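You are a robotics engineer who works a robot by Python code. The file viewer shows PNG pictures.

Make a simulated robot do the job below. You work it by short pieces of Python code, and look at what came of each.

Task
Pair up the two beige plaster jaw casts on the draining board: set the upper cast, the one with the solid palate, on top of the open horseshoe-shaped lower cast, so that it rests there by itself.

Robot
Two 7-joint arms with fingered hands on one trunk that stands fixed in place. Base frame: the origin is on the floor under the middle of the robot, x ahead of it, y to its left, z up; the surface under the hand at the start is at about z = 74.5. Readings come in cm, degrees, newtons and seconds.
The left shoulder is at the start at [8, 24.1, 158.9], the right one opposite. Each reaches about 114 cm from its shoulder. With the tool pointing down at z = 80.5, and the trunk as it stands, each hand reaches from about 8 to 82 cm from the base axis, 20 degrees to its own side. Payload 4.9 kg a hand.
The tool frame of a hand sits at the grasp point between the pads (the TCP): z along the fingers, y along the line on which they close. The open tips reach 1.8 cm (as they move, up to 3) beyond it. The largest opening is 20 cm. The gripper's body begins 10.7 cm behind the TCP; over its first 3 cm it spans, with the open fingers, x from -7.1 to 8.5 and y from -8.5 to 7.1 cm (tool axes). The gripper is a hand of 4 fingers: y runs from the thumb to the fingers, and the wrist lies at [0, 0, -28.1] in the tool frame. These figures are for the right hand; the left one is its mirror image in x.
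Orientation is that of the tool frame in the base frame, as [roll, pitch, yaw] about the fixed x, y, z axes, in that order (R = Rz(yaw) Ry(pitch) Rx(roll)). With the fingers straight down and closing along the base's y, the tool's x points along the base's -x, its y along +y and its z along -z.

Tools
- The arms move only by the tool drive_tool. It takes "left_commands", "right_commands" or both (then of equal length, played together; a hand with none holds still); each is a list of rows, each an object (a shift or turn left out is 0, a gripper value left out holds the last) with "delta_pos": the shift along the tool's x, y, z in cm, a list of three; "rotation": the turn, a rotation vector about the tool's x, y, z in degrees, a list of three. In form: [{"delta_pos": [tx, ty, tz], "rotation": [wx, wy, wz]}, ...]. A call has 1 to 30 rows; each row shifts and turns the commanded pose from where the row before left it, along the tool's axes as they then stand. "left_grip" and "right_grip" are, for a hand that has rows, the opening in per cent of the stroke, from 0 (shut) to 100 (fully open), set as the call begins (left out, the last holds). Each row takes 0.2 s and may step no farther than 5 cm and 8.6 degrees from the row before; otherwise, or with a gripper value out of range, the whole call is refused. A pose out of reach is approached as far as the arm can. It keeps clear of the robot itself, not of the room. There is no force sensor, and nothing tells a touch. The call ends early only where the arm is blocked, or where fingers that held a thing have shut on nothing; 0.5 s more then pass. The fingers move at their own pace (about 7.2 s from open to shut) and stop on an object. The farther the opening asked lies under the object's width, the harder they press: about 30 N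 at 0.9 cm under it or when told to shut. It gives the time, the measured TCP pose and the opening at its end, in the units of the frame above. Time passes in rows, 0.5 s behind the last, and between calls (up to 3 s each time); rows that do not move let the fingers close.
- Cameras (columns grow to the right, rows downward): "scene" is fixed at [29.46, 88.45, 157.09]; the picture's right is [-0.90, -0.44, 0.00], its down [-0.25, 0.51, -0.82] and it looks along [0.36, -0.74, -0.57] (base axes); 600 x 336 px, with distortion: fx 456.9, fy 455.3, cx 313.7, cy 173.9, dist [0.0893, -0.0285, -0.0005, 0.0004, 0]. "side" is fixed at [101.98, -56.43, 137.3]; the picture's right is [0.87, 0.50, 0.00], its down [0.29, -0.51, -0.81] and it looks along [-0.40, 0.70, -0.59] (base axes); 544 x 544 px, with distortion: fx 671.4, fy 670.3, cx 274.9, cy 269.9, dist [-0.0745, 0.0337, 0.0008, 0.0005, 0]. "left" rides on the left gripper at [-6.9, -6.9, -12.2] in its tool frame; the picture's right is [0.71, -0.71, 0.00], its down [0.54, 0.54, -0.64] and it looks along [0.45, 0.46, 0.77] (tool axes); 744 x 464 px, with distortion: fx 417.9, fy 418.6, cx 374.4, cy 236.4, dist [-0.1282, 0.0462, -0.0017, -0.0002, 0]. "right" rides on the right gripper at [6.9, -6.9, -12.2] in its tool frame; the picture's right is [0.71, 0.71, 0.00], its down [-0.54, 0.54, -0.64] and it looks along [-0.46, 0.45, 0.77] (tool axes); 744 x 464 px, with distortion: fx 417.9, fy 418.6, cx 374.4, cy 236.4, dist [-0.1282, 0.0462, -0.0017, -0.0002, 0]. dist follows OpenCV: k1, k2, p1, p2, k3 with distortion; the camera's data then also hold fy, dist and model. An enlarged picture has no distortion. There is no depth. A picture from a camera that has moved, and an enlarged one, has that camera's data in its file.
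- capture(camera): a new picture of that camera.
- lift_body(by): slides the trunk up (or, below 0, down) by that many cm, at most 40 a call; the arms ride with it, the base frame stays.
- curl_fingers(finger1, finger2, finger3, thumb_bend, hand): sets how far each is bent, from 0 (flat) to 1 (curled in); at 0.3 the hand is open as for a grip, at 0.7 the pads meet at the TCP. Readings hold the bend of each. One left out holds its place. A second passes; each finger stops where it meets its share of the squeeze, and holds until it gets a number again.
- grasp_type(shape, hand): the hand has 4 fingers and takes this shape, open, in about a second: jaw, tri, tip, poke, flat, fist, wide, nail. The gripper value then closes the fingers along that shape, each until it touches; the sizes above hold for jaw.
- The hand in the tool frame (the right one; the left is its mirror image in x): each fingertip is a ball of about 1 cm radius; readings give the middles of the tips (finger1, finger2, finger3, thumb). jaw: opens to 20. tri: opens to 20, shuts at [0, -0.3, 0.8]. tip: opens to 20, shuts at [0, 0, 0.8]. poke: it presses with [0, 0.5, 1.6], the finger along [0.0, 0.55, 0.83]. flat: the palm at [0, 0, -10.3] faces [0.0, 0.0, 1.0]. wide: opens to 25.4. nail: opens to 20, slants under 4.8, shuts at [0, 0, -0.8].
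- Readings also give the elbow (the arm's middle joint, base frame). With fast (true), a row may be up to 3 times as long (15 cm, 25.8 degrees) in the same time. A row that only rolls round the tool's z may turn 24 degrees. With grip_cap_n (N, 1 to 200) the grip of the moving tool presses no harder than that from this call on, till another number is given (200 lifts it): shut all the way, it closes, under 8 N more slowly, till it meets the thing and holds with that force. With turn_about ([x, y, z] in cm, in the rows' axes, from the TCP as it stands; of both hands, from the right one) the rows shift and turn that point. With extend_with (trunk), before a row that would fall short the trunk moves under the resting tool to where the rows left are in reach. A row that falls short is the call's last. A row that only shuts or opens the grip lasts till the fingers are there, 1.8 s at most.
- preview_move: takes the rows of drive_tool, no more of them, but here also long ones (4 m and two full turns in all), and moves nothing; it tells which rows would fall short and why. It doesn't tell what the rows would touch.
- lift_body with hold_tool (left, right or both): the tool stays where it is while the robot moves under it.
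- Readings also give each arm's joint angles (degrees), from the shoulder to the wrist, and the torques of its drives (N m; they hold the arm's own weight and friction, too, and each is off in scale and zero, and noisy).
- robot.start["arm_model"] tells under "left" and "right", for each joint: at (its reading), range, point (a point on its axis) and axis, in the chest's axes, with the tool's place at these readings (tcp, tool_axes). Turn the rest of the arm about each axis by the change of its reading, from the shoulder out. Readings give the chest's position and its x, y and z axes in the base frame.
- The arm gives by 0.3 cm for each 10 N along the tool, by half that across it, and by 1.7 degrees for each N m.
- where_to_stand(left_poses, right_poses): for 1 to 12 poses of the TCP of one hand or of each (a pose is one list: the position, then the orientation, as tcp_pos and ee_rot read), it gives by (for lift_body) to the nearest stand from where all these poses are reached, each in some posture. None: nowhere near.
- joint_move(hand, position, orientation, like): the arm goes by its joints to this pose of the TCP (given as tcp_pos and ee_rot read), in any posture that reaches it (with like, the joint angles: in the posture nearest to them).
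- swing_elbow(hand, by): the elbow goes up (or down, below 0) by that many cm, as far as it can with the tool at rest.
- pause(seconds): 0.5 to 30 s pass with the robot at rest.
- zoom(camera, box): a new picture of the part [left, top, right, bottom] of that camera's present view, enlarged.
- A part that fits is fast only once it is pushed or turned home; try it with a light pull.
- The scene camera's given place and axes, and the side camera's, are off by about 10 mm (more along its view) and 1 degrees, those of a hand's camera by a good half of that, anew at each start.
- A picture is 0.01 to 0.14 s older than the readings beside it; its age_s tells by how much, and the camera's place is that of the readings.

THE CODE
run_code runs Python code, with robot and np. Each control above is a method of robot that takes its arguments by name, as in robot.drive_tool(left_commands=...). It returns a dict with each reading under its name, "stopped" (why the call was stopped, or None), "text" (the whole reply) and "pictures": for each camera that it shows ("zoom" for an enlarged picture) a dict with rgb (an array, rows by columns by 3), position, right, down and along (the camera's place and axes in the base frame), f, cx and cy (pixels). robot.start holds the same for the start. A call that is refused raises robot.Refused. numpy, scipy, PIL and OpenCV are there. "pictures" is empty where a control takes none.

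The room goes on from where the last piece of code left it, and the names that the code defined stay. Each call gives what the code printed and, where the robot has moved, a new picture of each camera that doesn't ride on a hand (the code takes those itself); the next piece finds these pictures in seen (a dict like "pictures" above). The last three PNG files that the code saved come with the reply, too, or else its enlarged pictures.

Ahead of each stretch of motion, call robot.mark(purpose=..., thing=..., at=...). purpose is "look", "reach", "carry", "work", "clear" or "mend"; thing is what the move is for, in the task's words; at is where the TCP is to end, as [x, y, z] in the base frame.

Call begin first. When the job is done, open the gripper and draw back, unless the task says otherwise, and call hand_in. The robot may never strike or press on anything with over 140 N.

Request:
begin()

```text
The code runs in /workdir/runs/start0.
t: 0.0
left_tcp_pos: [49.19, 32.0, 94.17]
left_ee_rot: [-179.7, 0.0, -180.0]
left_opening: 19.98
left_shape: jaw
left_bend: [0.3, 0.3, 0.3, 0.3]
left_fingertips: [[-11.05, 0.02, 0.79], [0.03, 11.05, 0.82], [10.94, -0.05, 0.84], [-0.02, -11.04, 0.82]]
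left_joint angles: [6.4, -4.1, 4.3, 111.5, 0.4, -107.3, 79.3]
left_joint torques: [-0.81, 14.22, -1.54, 8.86, 0.03, 0.31, -0.09]
left_elbow: [9.12, 24.41, 113.87]
right_tcp_pos: [65.4, -25.87, 104.2]
right_ee_rot: [180.0, -0.1, 179.9]
right_opening: 19.98
right_shape: jaw
right_bend: [0.3, 0.3, 0.3, 0.3]
right_fingertips: [[10.97, -0.01, 0.78], [-0.11, 10.91, 0.84], [-10.97, 0.0, 0.73], [0.07, -10.94, 0.79]]
right_joint angles: [-21.9, 21.0, 30.2, 97.6, -11.5, -115.3, -101.6]
right_joint torques: [2.33, 25.08, -3.64, 13.28, -0.18, -0.02, -0.27]
right_elbow: [26.73, -18.82, 118.17]
trunk travel left (down, up): [-60.6, 23.4]
chest position: [0.56, 0.06, 158.81]
chest axes: [[1.0, -0.0002, -0.0033], [0.0002, 1.0, -0.0003], [0.0033, 0.0003, 1.0]]
at 0 s; pictures: scene, side
```

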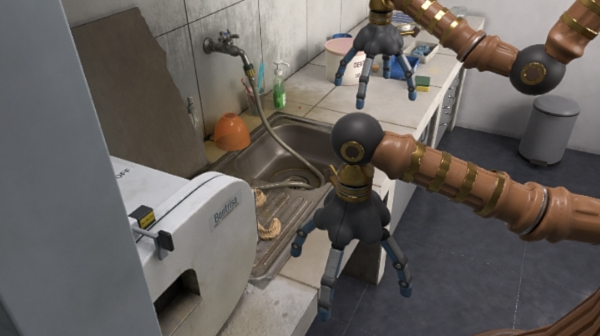

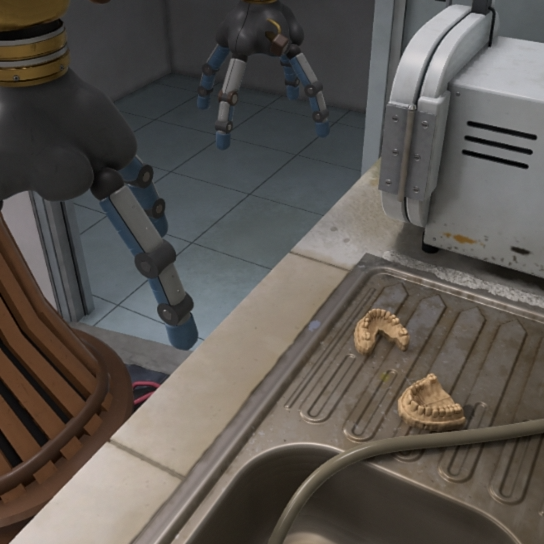

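```python
from PIL import Image
import json
print(robot.start.keys())
print({k:v for k,v in robot.start.items() if k not in('pictures','text')})
z1=robot.zoom(camera="side",box=[335,290,485,440]); 
z2=robot.zoom(camera="scene",box=[230,175,310,255])
for n,z in (("z1",z1),("z2",z2)):
    p=z["pictures"]["zoom"]; print({k:(v if k!='rgb' else v.shape) for k,v in p.items()})
    Image.fromarray(p['rgb']).save(n+".png")
```

```text
dict_keys(['stopped', 'text', 't', 'left_tcp_pos', 'left_ee_rot', 'left_opening', 'left_shape', 'left_bend', 'left_fingertips', 'left_joint angles', 'left_joint torques', 'left_elbow', 'right_tcp_pos', 'right_ee_rot', 'right_opening', 'right_shape', 'right_bend', 'right_fingertips', 'right_joint angles', 'right_joint torques', 'right_elbow', 'trunk travel left (down, up)', 'chest position', 'chest axes', 'pictures', 'arm_model'])
{'stopped': None, 't': 0.0, 'left_tcp_pos': [49.19, 32.0, 94.17], 'left_ee_rot': [-179.7, 0.0, -180.0], 'left_opening': 19.98, 'left_shape': 'jaw', 'left_bend': [0.3, 0.3, 0.3, 0.3], 'left_fingertips': [[-11.05, 0.02, 0.79], [0.03, 11.05, 0.82], [10.94, -0.05, 0.84], [-0.02, -11.04, 0.82]], 'left_joint angles': [6.4, -4.1, 4.3, 111.5, 0.4, -107.3, 79.3], 'left_joint torques': [-0.81, 14.22, -1.54, 8.86, 0.03, 0.31, -0.09], 'left_elbow': [9.12, 24.41, 113.87], 'right_tcp_pos': [65.4, -25.87, 104.2], 'right_ee_rot': [180.0, -0.1, 179.9], 'right_opening': 19.98, 'right_shape': 'jaw', 'right_bend': [0.3, 0.3, 0.3, 0.3], 'right_fingertips': [[10.97, -0.01, 0.78], [-0.11, 10.91, 0.84], [-10.97, 0.0, 0.73], [0.07, -10.94, 0.79]], 'right_joint angles': [-21.9, 21.0, 30.2, 97.6, -11.5, -115.3, -101.6], 'right_joint torques': [2.33, 25.08, -3.64, 13.28, -0.18, -0.02, -0.27], 'right_elbow': [26.73, -18.82, 118.17], 'trunk travel left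 (down, up)': [-60.6, 23.4], 'chest position': [0.56, 0.06, 158.81], 'chest axes': [[1.0, -0.0002, -0.0033], [0.0002, 1.0, -0.0003], [0.0033, 0.0003, 1.0]], 'arm_model': {'left': {'at': [6.45, -4.07, 4.34, 111.53, 0.4, -107.3, 79.35], 'range': [[-107.0, 107.0], [-66.0, 124.0], [-147.0, 147.0], [2.0, 147.0], [-164.0, 164.0], [-115.0, 115.0], [-172.0, 172.0]], 'point': [[7.44, 24.05, 11.08], [7.48, 24.05, 0.05], [6.57, 23.95, -13.34], [8.52, 24.48, -44.85], [22.12, 27.07, -44.79], [48.41, 32.02, -36.27], [48.45, 32.02, -43.27]], 'axis': [[-0.0033, -0.0003, 1.0], [0.1123, -0.9937, 0.0001], [0.0673, 0.0077, 0.9977], [0.1869, -0.9824, -0.005], [-0.9364, -0.1766, -0.3034], [0.1849, -0.9828, 0.0016], [-0.0064, 0.0004, 1.0]], 'slides': [False, False, False, False, False, False, False], 'tcp': [48.59, 32.01, -64.34], 'tool_axes': [[-1.0, 0.0, -0.0064], [0.0, 1.0, -0.0004], [0.0064, -0.0004, -1.0]]}, 'right': {'at': [-21.95, 20.98, 30.21, 97.58, -11.49, -115.33, -101.56], 'range': [[-107.0, 107.0], [-66.0, 124.0], [-147.0, 147.0], [2.0, 147.0], [-164.0, 164.0], [-115.0, 115.0], [-172.0, 172.0]], 'point': [[7.44, -24.14, 11.06], [7.48, -24.14, 0.03], [11.97, -22.34, -12.48], [26.34, -18.83, -40.38], [39.89, -20.76, -38.32], [64.68, -25.86, -26.17], [64.72, -25.86, -33.17]], 'axis': [[0.0033, 0.0003, -1.0], [0.3738, -0.9275, 0.001], [0.3351, 0.1341, -0.9326], [-0.1122, -0.9771, -0.1808], [0.8831, -0.1815, 0.4327], [-0.2007, -0.9797, -0.0013], [0.0055, 0.0002, -1.0]], 'slides': [False, False, False, False, False, False, False], 'tcp': [64.83, -25.85, -54.24], 'tool_axes': [[-1.0, 0.0002, -0.0055], [0.0002, 1.0, 0.0002], [0.0055, 0.0002, -1.0]]}}}
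{'position': array([101.98, -56.43, 137.3 ]), 'right': array([0.8673, 0.4978, 0.    ]), 'down': array([ 0.2928, -0.5102, -0.8087]), 'along': array([-0.4026,  0.7014, -0.5882]), 'f': 2399.1, 'cx': -214.9, 'cy': -71.8, 'age_s': 0.038, 'rgb': (544, 544, 3)}
{'position': array([ 29.46,  88.45, 157.09]), 'right': array([-0.8969, -0.4422,  0.    ]), 'down': array([-0.2521,  0.5114, -0.8215]), 'along': array([ 0.3633, -0.7368, -0.5702]), 'f': 1893.9, 'cx': 480.5, 'cy': -4.6, 'age_s': 0.028, 'rgb': (332, 600, 3)}
at 0 s; pictures: z1.png, z2.png
```

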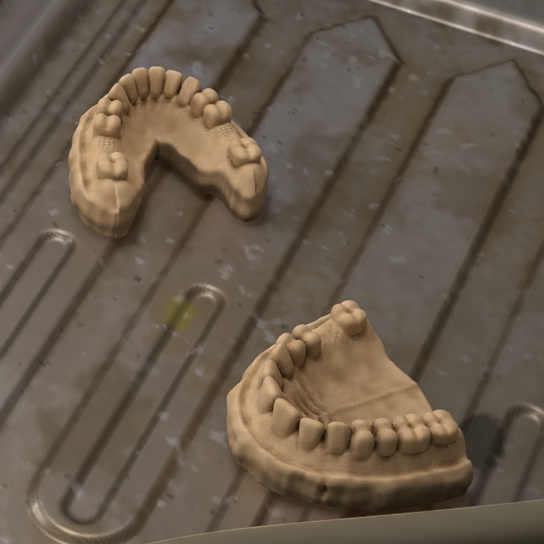

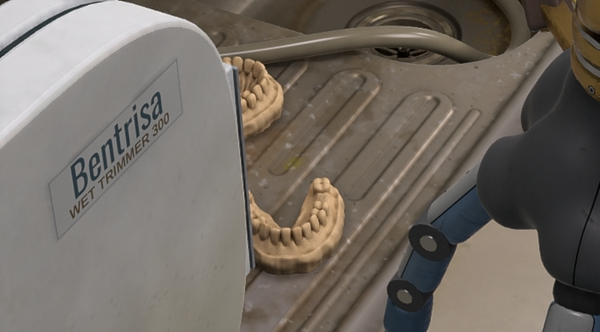

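```python
def save(p,n,scale=1):
    im=Image.fromarray(p['rgb'])
    if scale!=1: im=im.resize((int(im.width*scale),int(im.height*scale)),Image.LANCZOS)
    im.save(n+".png")
def info(p): print({k:(np.round(v,4).tolist() if k not in('rgb','model') else (v.shape if k=='rgb' else v)) for k,v in p.items()})
L0=robot.capture(camera="left")["pictures"]["left"]; R0=robot.capture(camera="right")["pictures"]["right"]
info(L0);info(R0)
save(L0,"L0",1.5);save(R0,"R0",1.5)
S0=robot.zoom(camera="scene",box=[150,60,450,336])["pictures"]["zoom"]; info(S0); save(S0,"S0",2)
```

```text
{'position': [56.05, 25.27, 106.44], 'right': [-0.7072, -0.707, 0.0016], 'down': [-0.5409, 0.5426, 0.6427], 'along': [-0.4552, 0.4537, -0.7661], 'f': 417.9, 'cx': 374.4, 'cy': 236.4, 'fy': 418.6, 'dist': [-0.1282, 0.0462, -0.0017, -0.0002, 0.0], 'model': 'radial', 'age_s': 0.024, 'rgb': (464, 744, 3)}
{'position': [58.63, -32.59, 116.41], 'right': [-0.7063, 0.7079, 0.0013], 'down': [0.5428, 0.5404, 0.6429], 'along': [0.4544, 0.4548, -0.766], 'f': 417.9, 'cx': 374.4, 'cy': 236.4, 'fy': 418.6, 'dist': [-0.1282, 0.0462, -0.0017, -0.0002, 0.0], 'model': 'radial', 'age_s': 0.055, 'rgb': (464, 744, 3)}
{'position': [29.46, 88.45, 157.09], 'right': [-0.8969, -0.4422, 0.0], 'down': [-0.2521, 0.5114, -0.8215], 'along': [0.3633, -0.7368, -0.5702], 'f': 552.0, 'cx': 316.1, 'cy': 137.2, 'age_s': 0.028, 'rgb': (332, 600, 3)}
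at 0 s; pictures: L0.png, R0.png, S0.png
```

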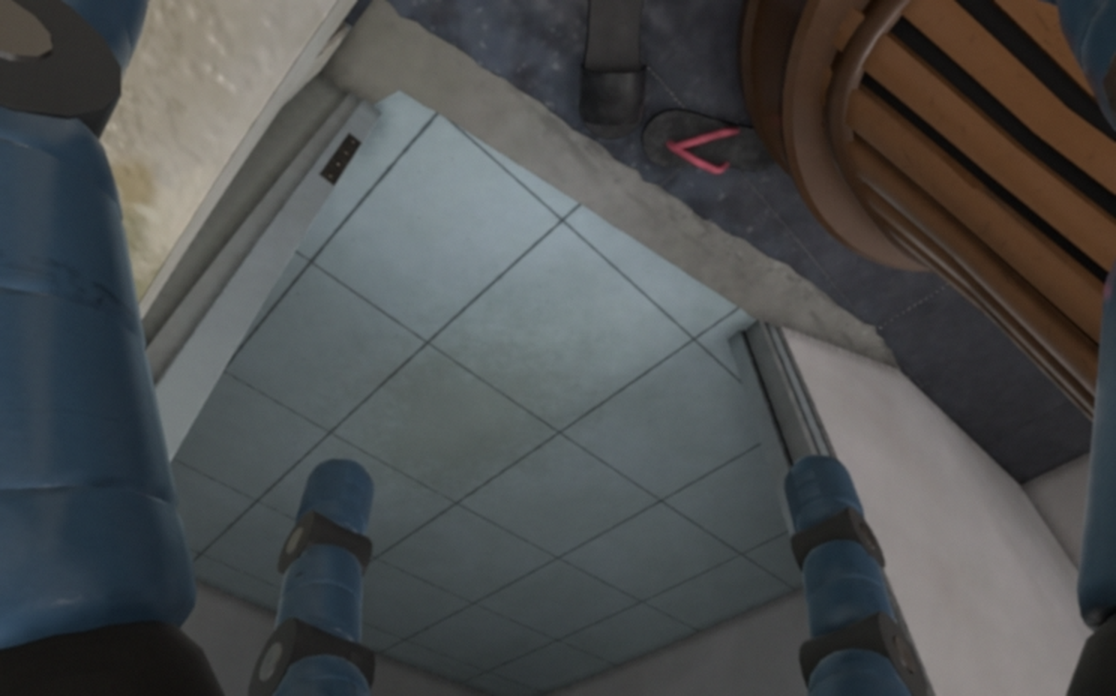

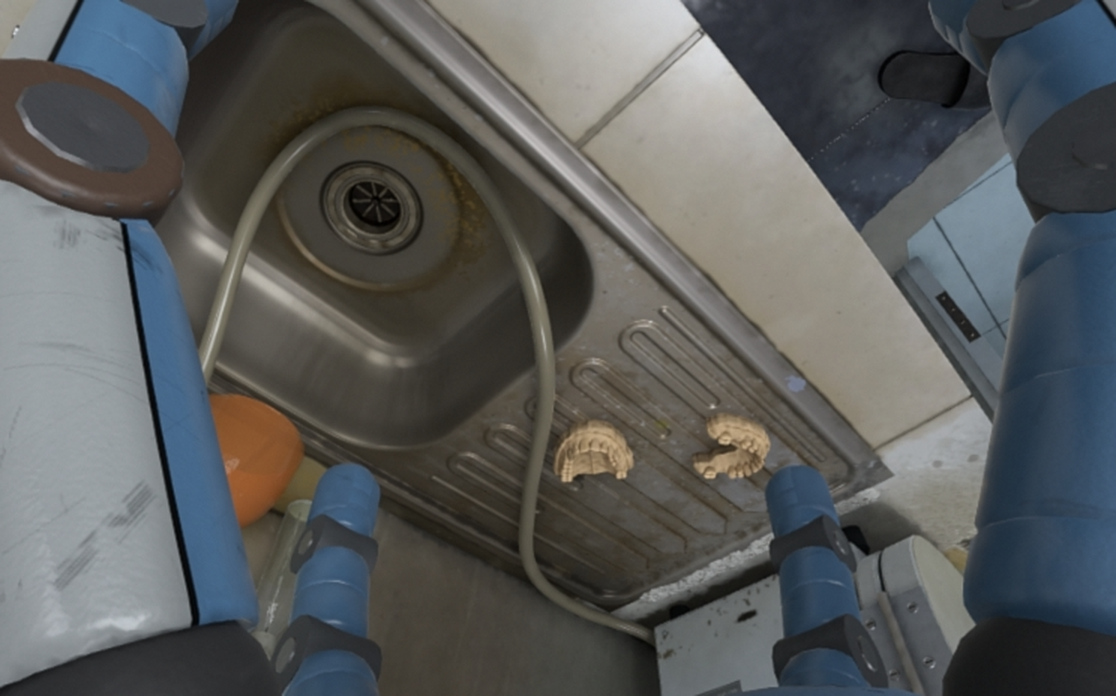

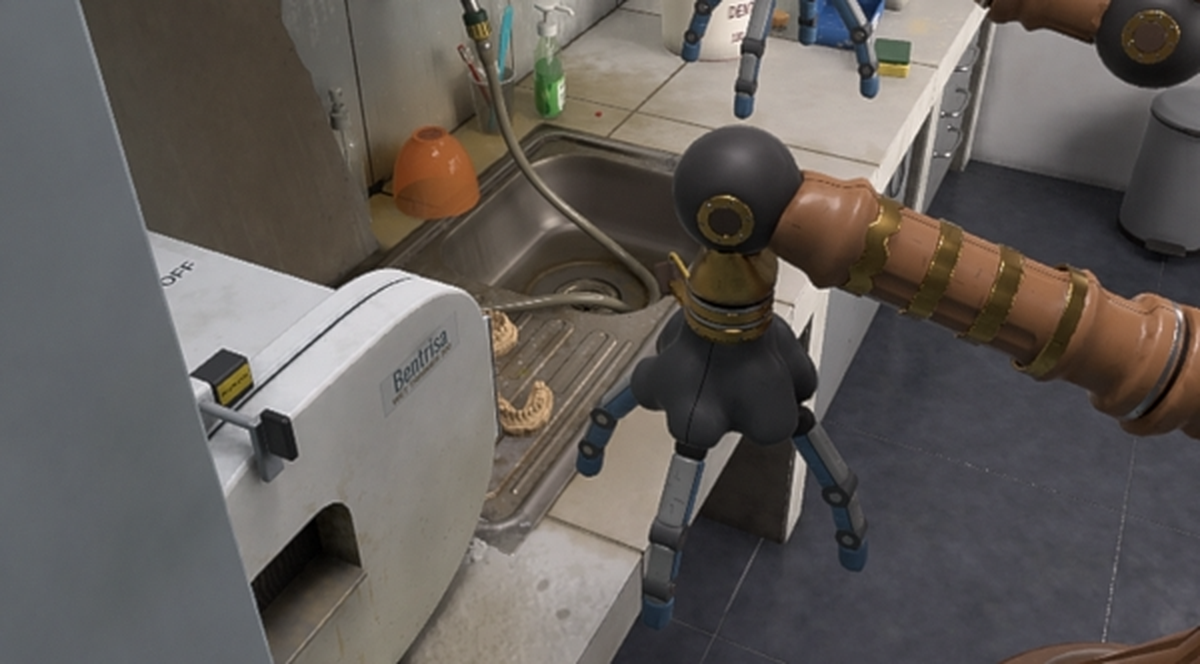

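```python
ZR=robot.zoom(camera="right",box=[340,240,530,359])["pictures"]["zoom"]; info(ZR); save(ZR,"ZR",2)
ZS=robot.zoom(camera="side",box=[335,290,485,440])["pictures"]["zoom"]; info(ZS); save(ZS,"ZS",2)
ZC=robot.zoom(camera="scene",box=[230,175,340,245])["pictures"]["zoom"]; info(ZC); save(ZC,"ZC",2)
```

```text
{'position': [58.63, -32.59, 116.41], 'right': [-0.7063, 0.7079, 0.0013], 'down': [0.5428, 0.5404, 0.6429], 'along': [0.4544, 0.4548, -0.766], 'f': 1573.5, 'cx': 135.8, 'cy': -13.6, 'age_s': 0.055, 'rgb': (462, 744, 3)}
{'position': [101.98, -56.43, 137.3], 'right': [0.8673, 0.4978, 0.0], 'down': [0.2928, -0.5102, -0.8087], 'along': [-0.4026, 0.7014, -0.5882], 'f': 2399.1, 'cx': -214.9, 'cy': -71.8, 'age_s': 0.038, 'rgb': (544, 544, 3)}
{'position': [29.46, 88.45, 157.09], 'right': [-0.8969, -0.4422, 0.0], 'down': [-0.2521, 0.5114, -0.8215], 'along': [0.3633, -0.7368, -0.5702], 'f': 2163.5, 'cx': 435.4, 'cy': -5.2, 'age_s': 0.028, 'rgb': (332, 600, 3)}
at 0 s; pictures: ZR.png, ZS.png, ZC.png
```

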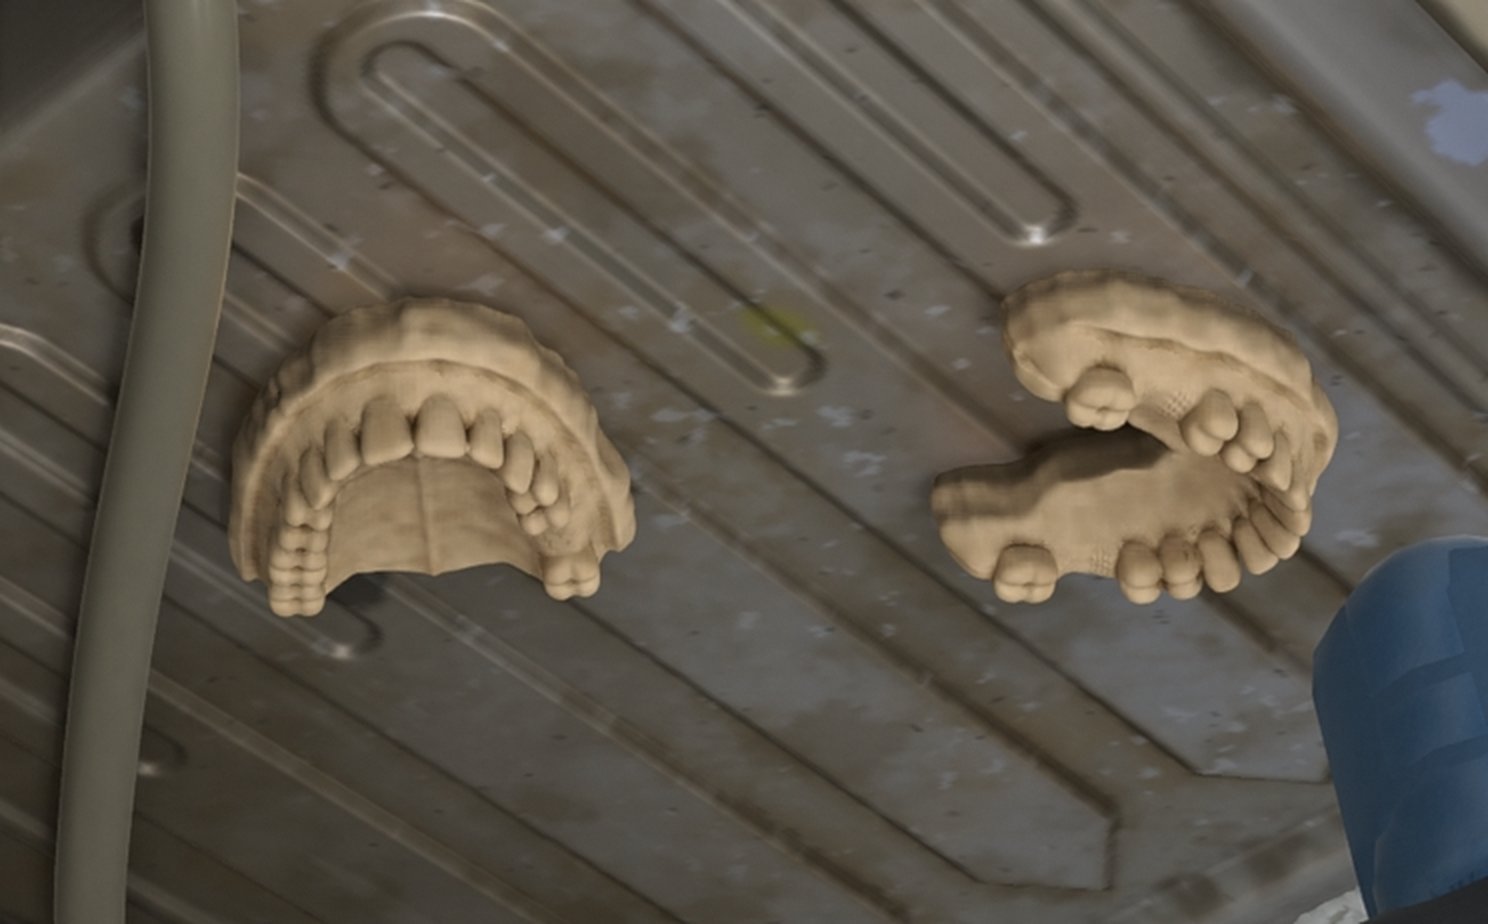

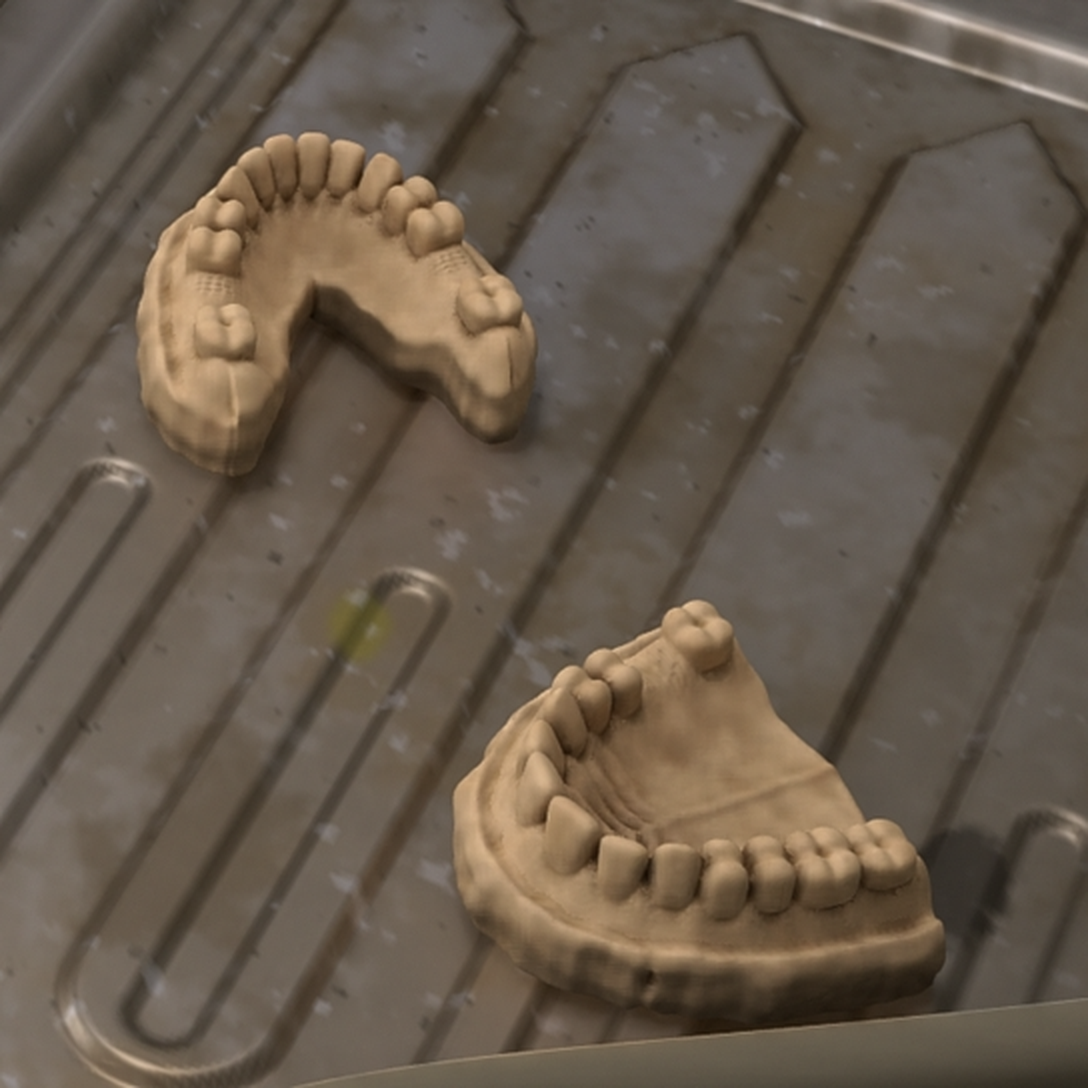

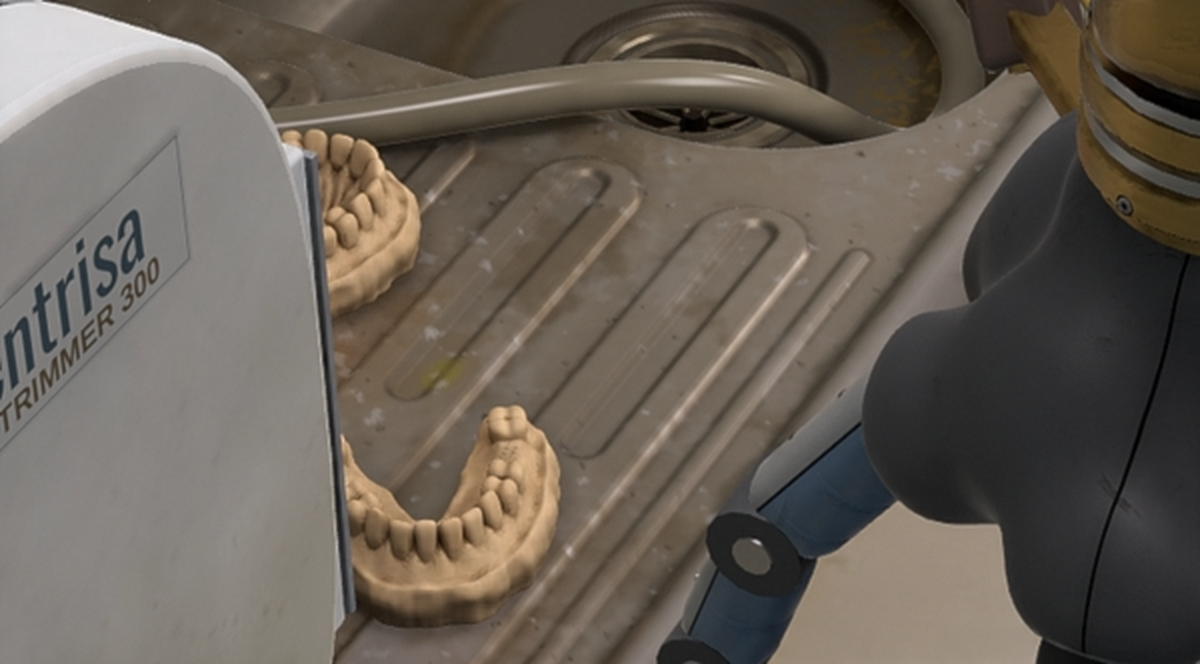

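```python
import cv2
def ray(p,u,v,s=1):
    if s!=1: u=(u+.5)/s-.5; v=(v+.5)/s-.5
    if 'dist' in p:
        K=np.array([[p['f'],0,p['cx']],[0,p.get('fy',p['f']),p['cy']],[0,0,1]])
        x,y=cv2.undistortPoints(np.array([[[u,v]]],float),K,np.array(p['dist'],float))[0,0]
    else: x=(u-p['cx'])/p['f']; y=(v-p['cy'])/p.get('fy',p['f'])
    d=x*np.array(p['right'])+y*np.array(p['down'])+np.array(p['along'])
    return np.array(p['position'],float),d/np.linalg.norm(d)
def tri(rs):
    A=sum(np.eye(3)-np.outer(d,d) for o,d in rs); b=sum((np.eye(3)-np.outer(d,d))@o for o,d in rs)
    X=np.linalg.solve(A,b)
    return X,[round(float(np.linalg.norm(np.cross(X-o,d))),2) for o,d in rs]
def onz(r,z): o,d=r; return o+d*(z-o[2])/d[2]
def proj(p,X,s=1):
    X=np.atleast_2d(X)-np.array(p['position']); c=np.stack([X@np.array(p['right']),X@np.array(p['down']),X@np.array(p['along'])],1)
    K=np.array([[p['f'],0,p['cx']],[0,p.get('fy',p['f']),p['cy']],[0,0,1]])
    uv=cv2.projectPoints(c.astype(float),np.zeros(3),np.zeros(3),K,np.array(p.get('dist',[0]*5),float))[0][:,0]
    return (uv+.5)*s-.5
np.set_printoptions(precision=2,suppress=True)
P={'U_lone':((572,578),(698,625),None),'U_m2':((297,598),(882,843),None),'U_inc':((414,455),(553,795),None),
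'U_palback':((435,574),(832,767),None),
'L_A':((1098,405),(225,322),(507,418)),'L_B':((1025,582),(490,296),None),'L_inc':((1298,540),(297,135),(414,522)),
'L_P2B':((1140,585),(435,220),None),'L_P2A':((1210,432),(215,241),None),
'yellow':((775,327),(360,625),(440,375)),'tip':((1110,888),(745,35),None),'tipL':((1117,815),(620,70),None),'tipR':((975,882),(802,125),None),'u1':((785,390),(415,572),(402,400)),'u2':((1038,240),(117,463),(578,458))}
for k,(a,b,c) in P.items():
    rs=[ray(ZR,*a,2),ray(ZS,*b,2)]
    print(k,*tri(rs), *(tri(rs+[ray(ZC,*c,2)]) if c else ()))
```

```text
U_lone [89.09  6.15 76.5 ] [0.12, 0.12]
U_m2 [93.46  2.87 76.38] [0.1, 0.1]
U_inc [88.39  0.78 76.95] [0.23, 0.23]
U_palback [91.99  5.37 75.16] [0.12, 0.12]
L_A [78.7   9.11 76.74] [0.1, 0.1] [79.16  8.96 77.15] [0.57, 0.46, 0.95]
L_B [82.77 12.39 76.68] [0.1, 0.1]
L_inc [77.93 14.28 77.36] [0.12, 0.12] [78.56 14.34 77.66] [0.66, 0.68, 1.28]
L_P2B [81.09 13.76 76.9 ] [0.14, 0.14]
L_P2A [77.62 11.1  76.83] [0.11, 0.11]
yellow [83.17  5.64 74.01] [0.15, 0.15] [83.61  5.51 74.45] [0.56, 0.5, 0.97]
tip [85.37 17.95 79.99] [0.11, 0.11]
tipL [83.68 15.66 80.15] [0.02, 0.02]
tipR [87.18 15.91 79.95] [0.1, 0.1]
u1 [83.76  6.59 74.76] [0.07, 0.07] [84.18  6.95 74.62] [0.26, 0.54, 0.77]
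u2 [77.79  6.57 74.81] [0.15, 0.15] [78.21  6.92 74.68] [0.28, 0.59, 0.82]
at 0 s; pictures: none, as the robot has not moved
```

```python
from scipy.spatial.transform import Rotation as Rot
def toolR(yaw,tilt=0,tdir=0):
    # yaw: heading of tool y ; tilt: fingers lean toward heading tdir
    y=np.array([np.cos(np.radians(yaw)),np.sin(np.radians(yaw)),0]); z=np.array([0,0,-1.]); x=np.cross(y,z)
    R=np.stack([x,y,z],1)
    d=np.array([np.cos(np.radians(tdir)),np.sin(np.radians(tdir)),0])
    ax=np.cross(z,d)
    return Rot.from_rotvec(ax*np.radians(tilt)).as_matrix()@R
def eul(R): return Rot.from_matrix(R).as_euler('xyz',degrees=True).tolist()
for hand,td in(('left',-14),('right',18)):
    for t in (0,3,5,8,10,15,20):
        r=robot.where_to_stand(**{hand+'_poses':[[90.5,3.3,77]+eul(toolR(142,t,td))]})
        print(hand,t,r['text'])
SD=robot.zoom(camera="side",box=[272,272,544,544])["pictures"]["zoom"]; save(SD,"SD",2)
RD=robot.zoom(camera="right",box=[290,200,620,440])["pictures"]["zoom"]; save(RD,"RD",2)
SF=robot.capture(camera="side")["pictures"]["side"]; save(SF,"SF",2)
```

```text
left 0 by: None
left 3 by: None
left 5 by: None
left 8 by: -50.0
left 10 by: -50.0
left 15 by: -50.0
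left 20 by: -50.0
right 0 by: None
right 3 by: None
right 5 by: None
right 8 by: None
right 10 by: None
right 15 by: -50.0
right 20 by: -50.0
at 0 s; pictures: scene, side, SD.png, RD.png, SF.png
```

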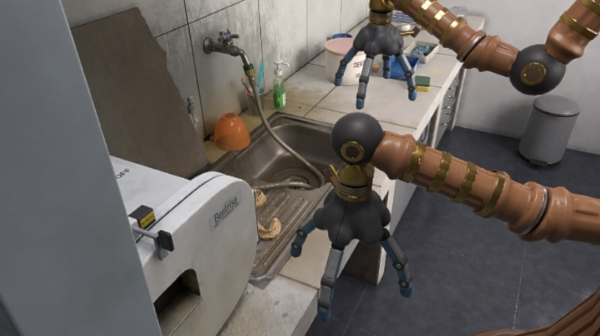

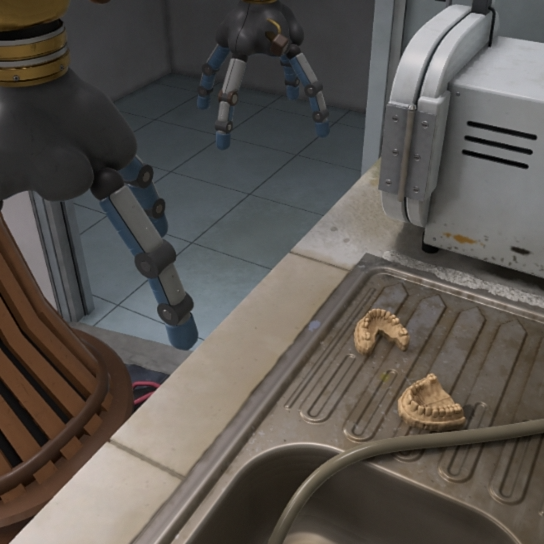

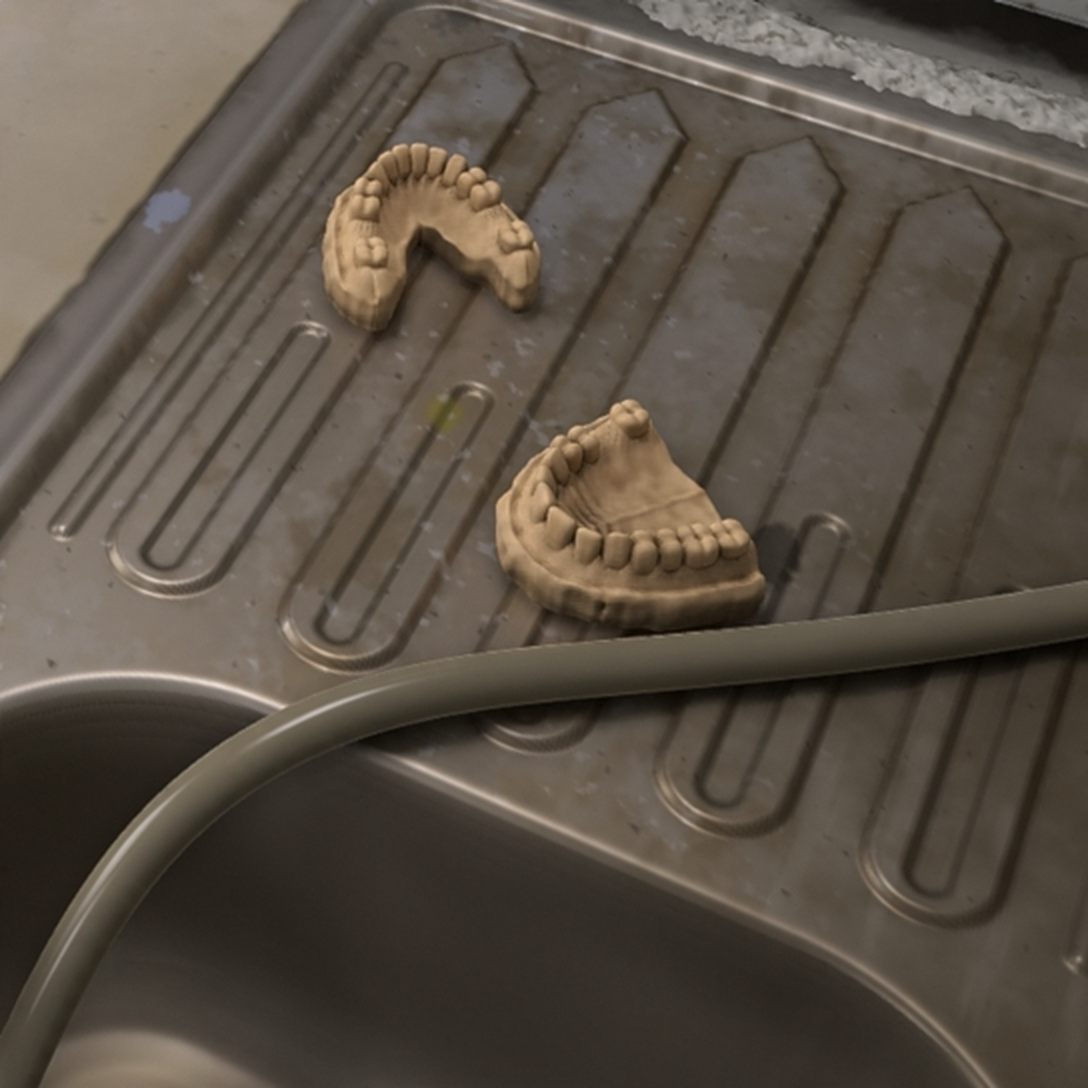

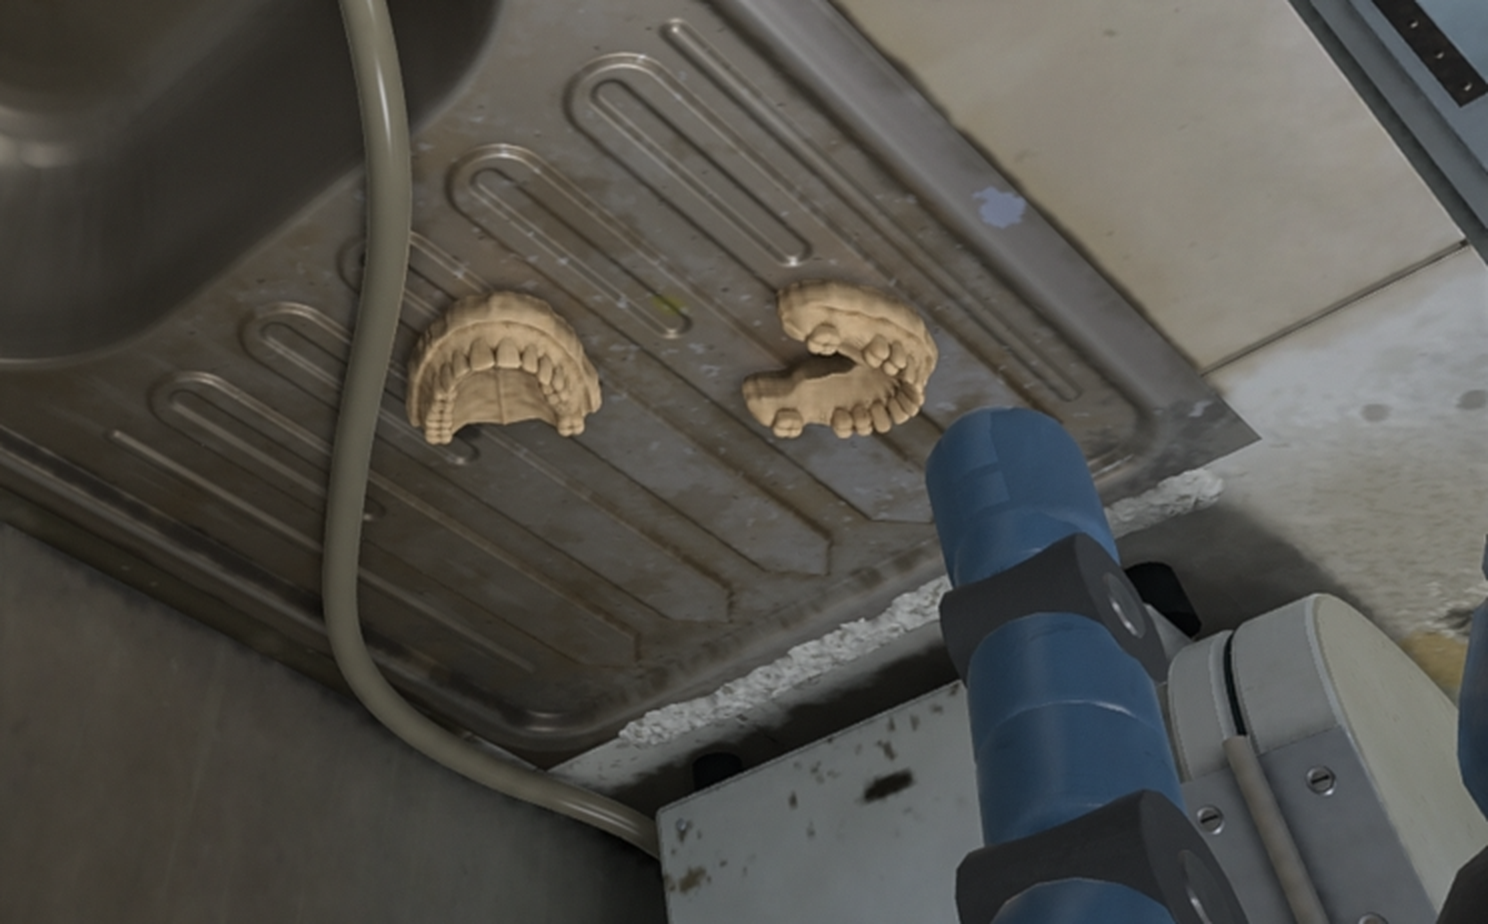

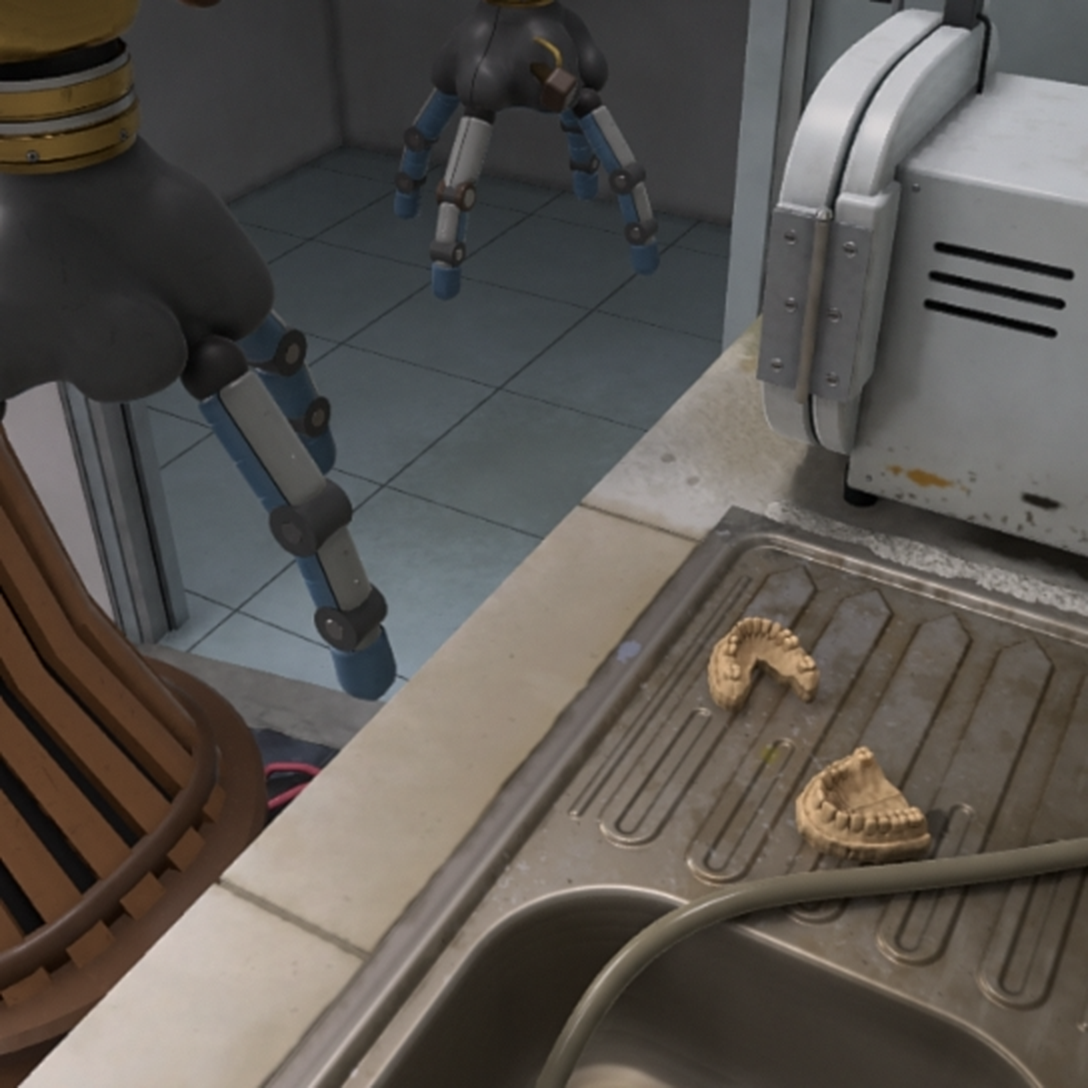

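```python
Q={'blue':((1000,208),(167,209)),'tip3':((828,573),(808,138)),'tip4':((728,621),(968,187)),'tip3L':((831,540),(745,155)),'tip3R':((768,571),(845,190)),'tip2R':((870,519),(688,138)),'u3':((463,462),(825,515)),'u1':((673,336),(472,384)),'u2':((796,264),(311,323)),'thin':((673,22),(60,538)),'thin2':((1077,399),(398,63))}
for k,(a,b) in Q.items(): print(k,*tri([ray(RD,*a,2),ray(SD,*b,2)]))
for k,(a,b) in {'screw1':((1322,780),(776,365)),'screw2':((1211,820),(832,379)),'corner':((1260,438),(731,506)),'tile':((1466,242),(581,503))}.items(): print(k,*tri([ray(RD,*a,2),ray(SF,*b,2)]))
print('tile2',*tri([ray(R0,703,32,1.5),ray(SF,218,881,2)]))
hR=np.array([(364,0),(381,90),(389,180),(386,260),(372,340),(357,420),(346,500),(341,580),(345,640)])
hS=np.array([(130,870),(200,795),(300,728),(400,694),(500,677),(600,667),(700,657),(800,648),(900,637),(1000,624),(1087,611)])
from scipy.interpolate import interp1d
fR=interp1d(np.arange(len(hR)),hR,axis=0,kind='cubic')
for b in hS:
    res=[]
    for t in np.linspace(0,len(hR)-1,300):
        X,e=tri([ray(RD,*fR(t),2),ray(SD,*b,2)]); res.append((e[0],X))
    e,X=min(res,key=lambda q:q[0]); print(b,e,X)
m=robot.start['arm_model']
for h in m:
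    p=np.array(m[h]['point']); print(h,np.linalg.norm(p[3]-p[1]),np.linalg.norm(p[5]-p[3]))
for x in (80,82,84,86,88,89,90): print(x,robot.where_to_stand(left_poses=[[x,3.3,77]+eul(toolR(142))])['text'],robot.where_to_stand(right_poses=[[x,3.3,77]+eul(toolR(142))])['text'])
```

```text
blue [70.61  9.66 74.72] [0.2, 0.2]
tip3 [89.61 25.84 74.09] [0.0, 0.0]
tip4 [95.59 25.77 74.14] [0.07, 0.07]
tip3L [87.85 23.56 74.18] [0.02, 0.02]
tip3R [91.64 23.75 73.95] [0.04, 0.04]
tip2R [85.65 23.57 74.11] [0.02, 0.02]
u3 [95.6   6.62 74.65] [0.0, 0.0]
u1 [83.69  6.47 74.86] [0.1, 0.1]
u2 [77.74  6.61 74.83] [0.16, 0.16]
thin [74.32 -4.88 73.27] [0.29, 0.29]
thin2 [74.34 22.19 74.4 ] [0.1, 0.1]
screw1 [73.06 27.21 89.94] [0.05, 0.05]
screw2 [77.33 27.37 89.88] [0.06, 0.06]
corner [69.84 29.23 75.14] [0.03, 0.03]
tile [58.97 23.58 75.11] [0.05, 0.05]
tile2 [ 58.47 -20.2   73.59] [0.46, 0.46]
[130 870] 0.9 [ 81.73 -13.22  71.89]
[200 795] 0.02 [ 82.54 -11.48  72.71]
[300 728] 0.0 [84.46 -8.89 74.12]
[400 694] 0.01 [86.63 -6.58 74.54]
[500 677] 0.01 [88.97 -4.49 74.52]
[600 667] 0.0 [91.43 -2.6  74.45]
[700 657] 0.0 [93.92 -0.79 74.51]
[800 648] 0.02 [96.43  1.08 74.46]
[900 637] 0.01 [98.95  3.   74.49]
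[1000  624] 0.01 [101.47   5.    74.53]
[1087  611] 0.0 [103.67   6.85  74.53]
left 44.914101349130874 41.49313316682653
right 44.90950678865222 41.48855986895665
80 by: -50.0 by: -50.0
82 by: -50.0 by: -50.0
84 by: -50.0 by: -50.0
86 by: -50.0 by: None
88 by: None by: None
89 by: None by: None
90 by: None by: None
at 0 s; pictures: scene, side
```

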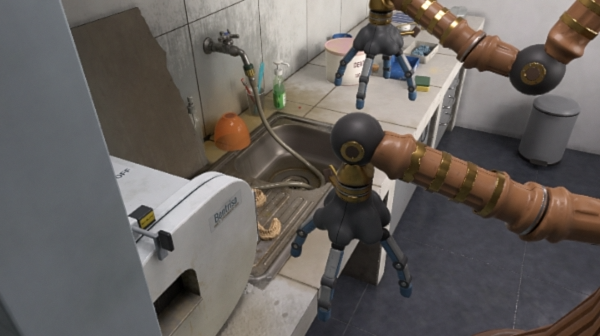

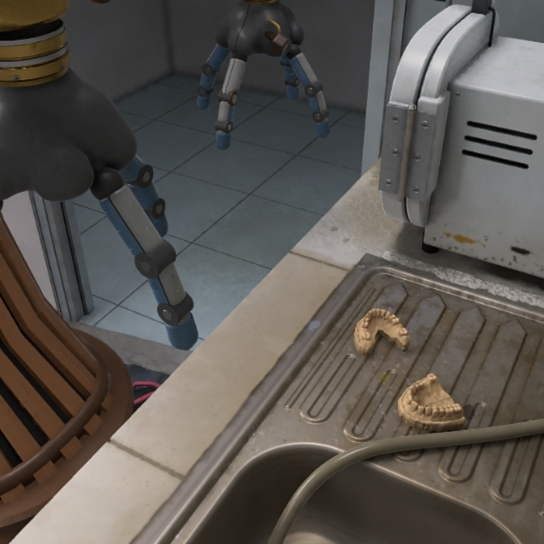

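```python
UR=robot.zoom(camera="right",box=[335,262,459,339])["pictures"]["zoom"]; save(UR,"UR",2)
US=robot.zoom(camera="side",box=[386,356,476,446])["pictures"]["zoom"]; save(US,"US",2)
HS=robot.zoom(camera="side",box=[180,0,350,170])["pictures"]["zoom"]
def Rof(r,h): return Rot.from_euler('xyz',r[h+'_ee_rot'],degrees=True).as_matrix()
def tips(r,h): return np.array(r[h+'_tcp_pos'])+np.array(r[h+'_fingertips'])@Rof(r,h).T
def overlay(p,n,pts,s=2,rad=1.0,extra=None):
    im=np.array(Image.fromarray(p['rgb']).resize((int(p['rgb'].shape[1]*s),int(p['rgb'].shape[0]*s)),Image.LANCZOS))
    for X in pts:
        dz=(X-np.array(p['position']))@np.array(p['along'])
        if dz<=0: continue
        u,v=proj(p,X,s)[0]
        if abs(u)<1e4 and abs(v)<1e4:
            cv2.circle(im,(int(round(u)),int(round(v))),max(1,int(rad*p['f']*s/dz)),(255,0,0),1); cv2.circle(im,(int(round(u)),int(round(v))),2,(255,255,0),-1)
    if extra is not None:
        for poly in extra: cv2.polylines(im,[np.round(proj(p,poly,s)).astype(np.int32)],True,(0,255,0),1)
    Image.fromarray(im).save(n+'.png')
overlay(HS,"HS",tips(robot.start,'left'))
```

```text
at 0 s; pictures: UR.png, US.png, HS.png
```

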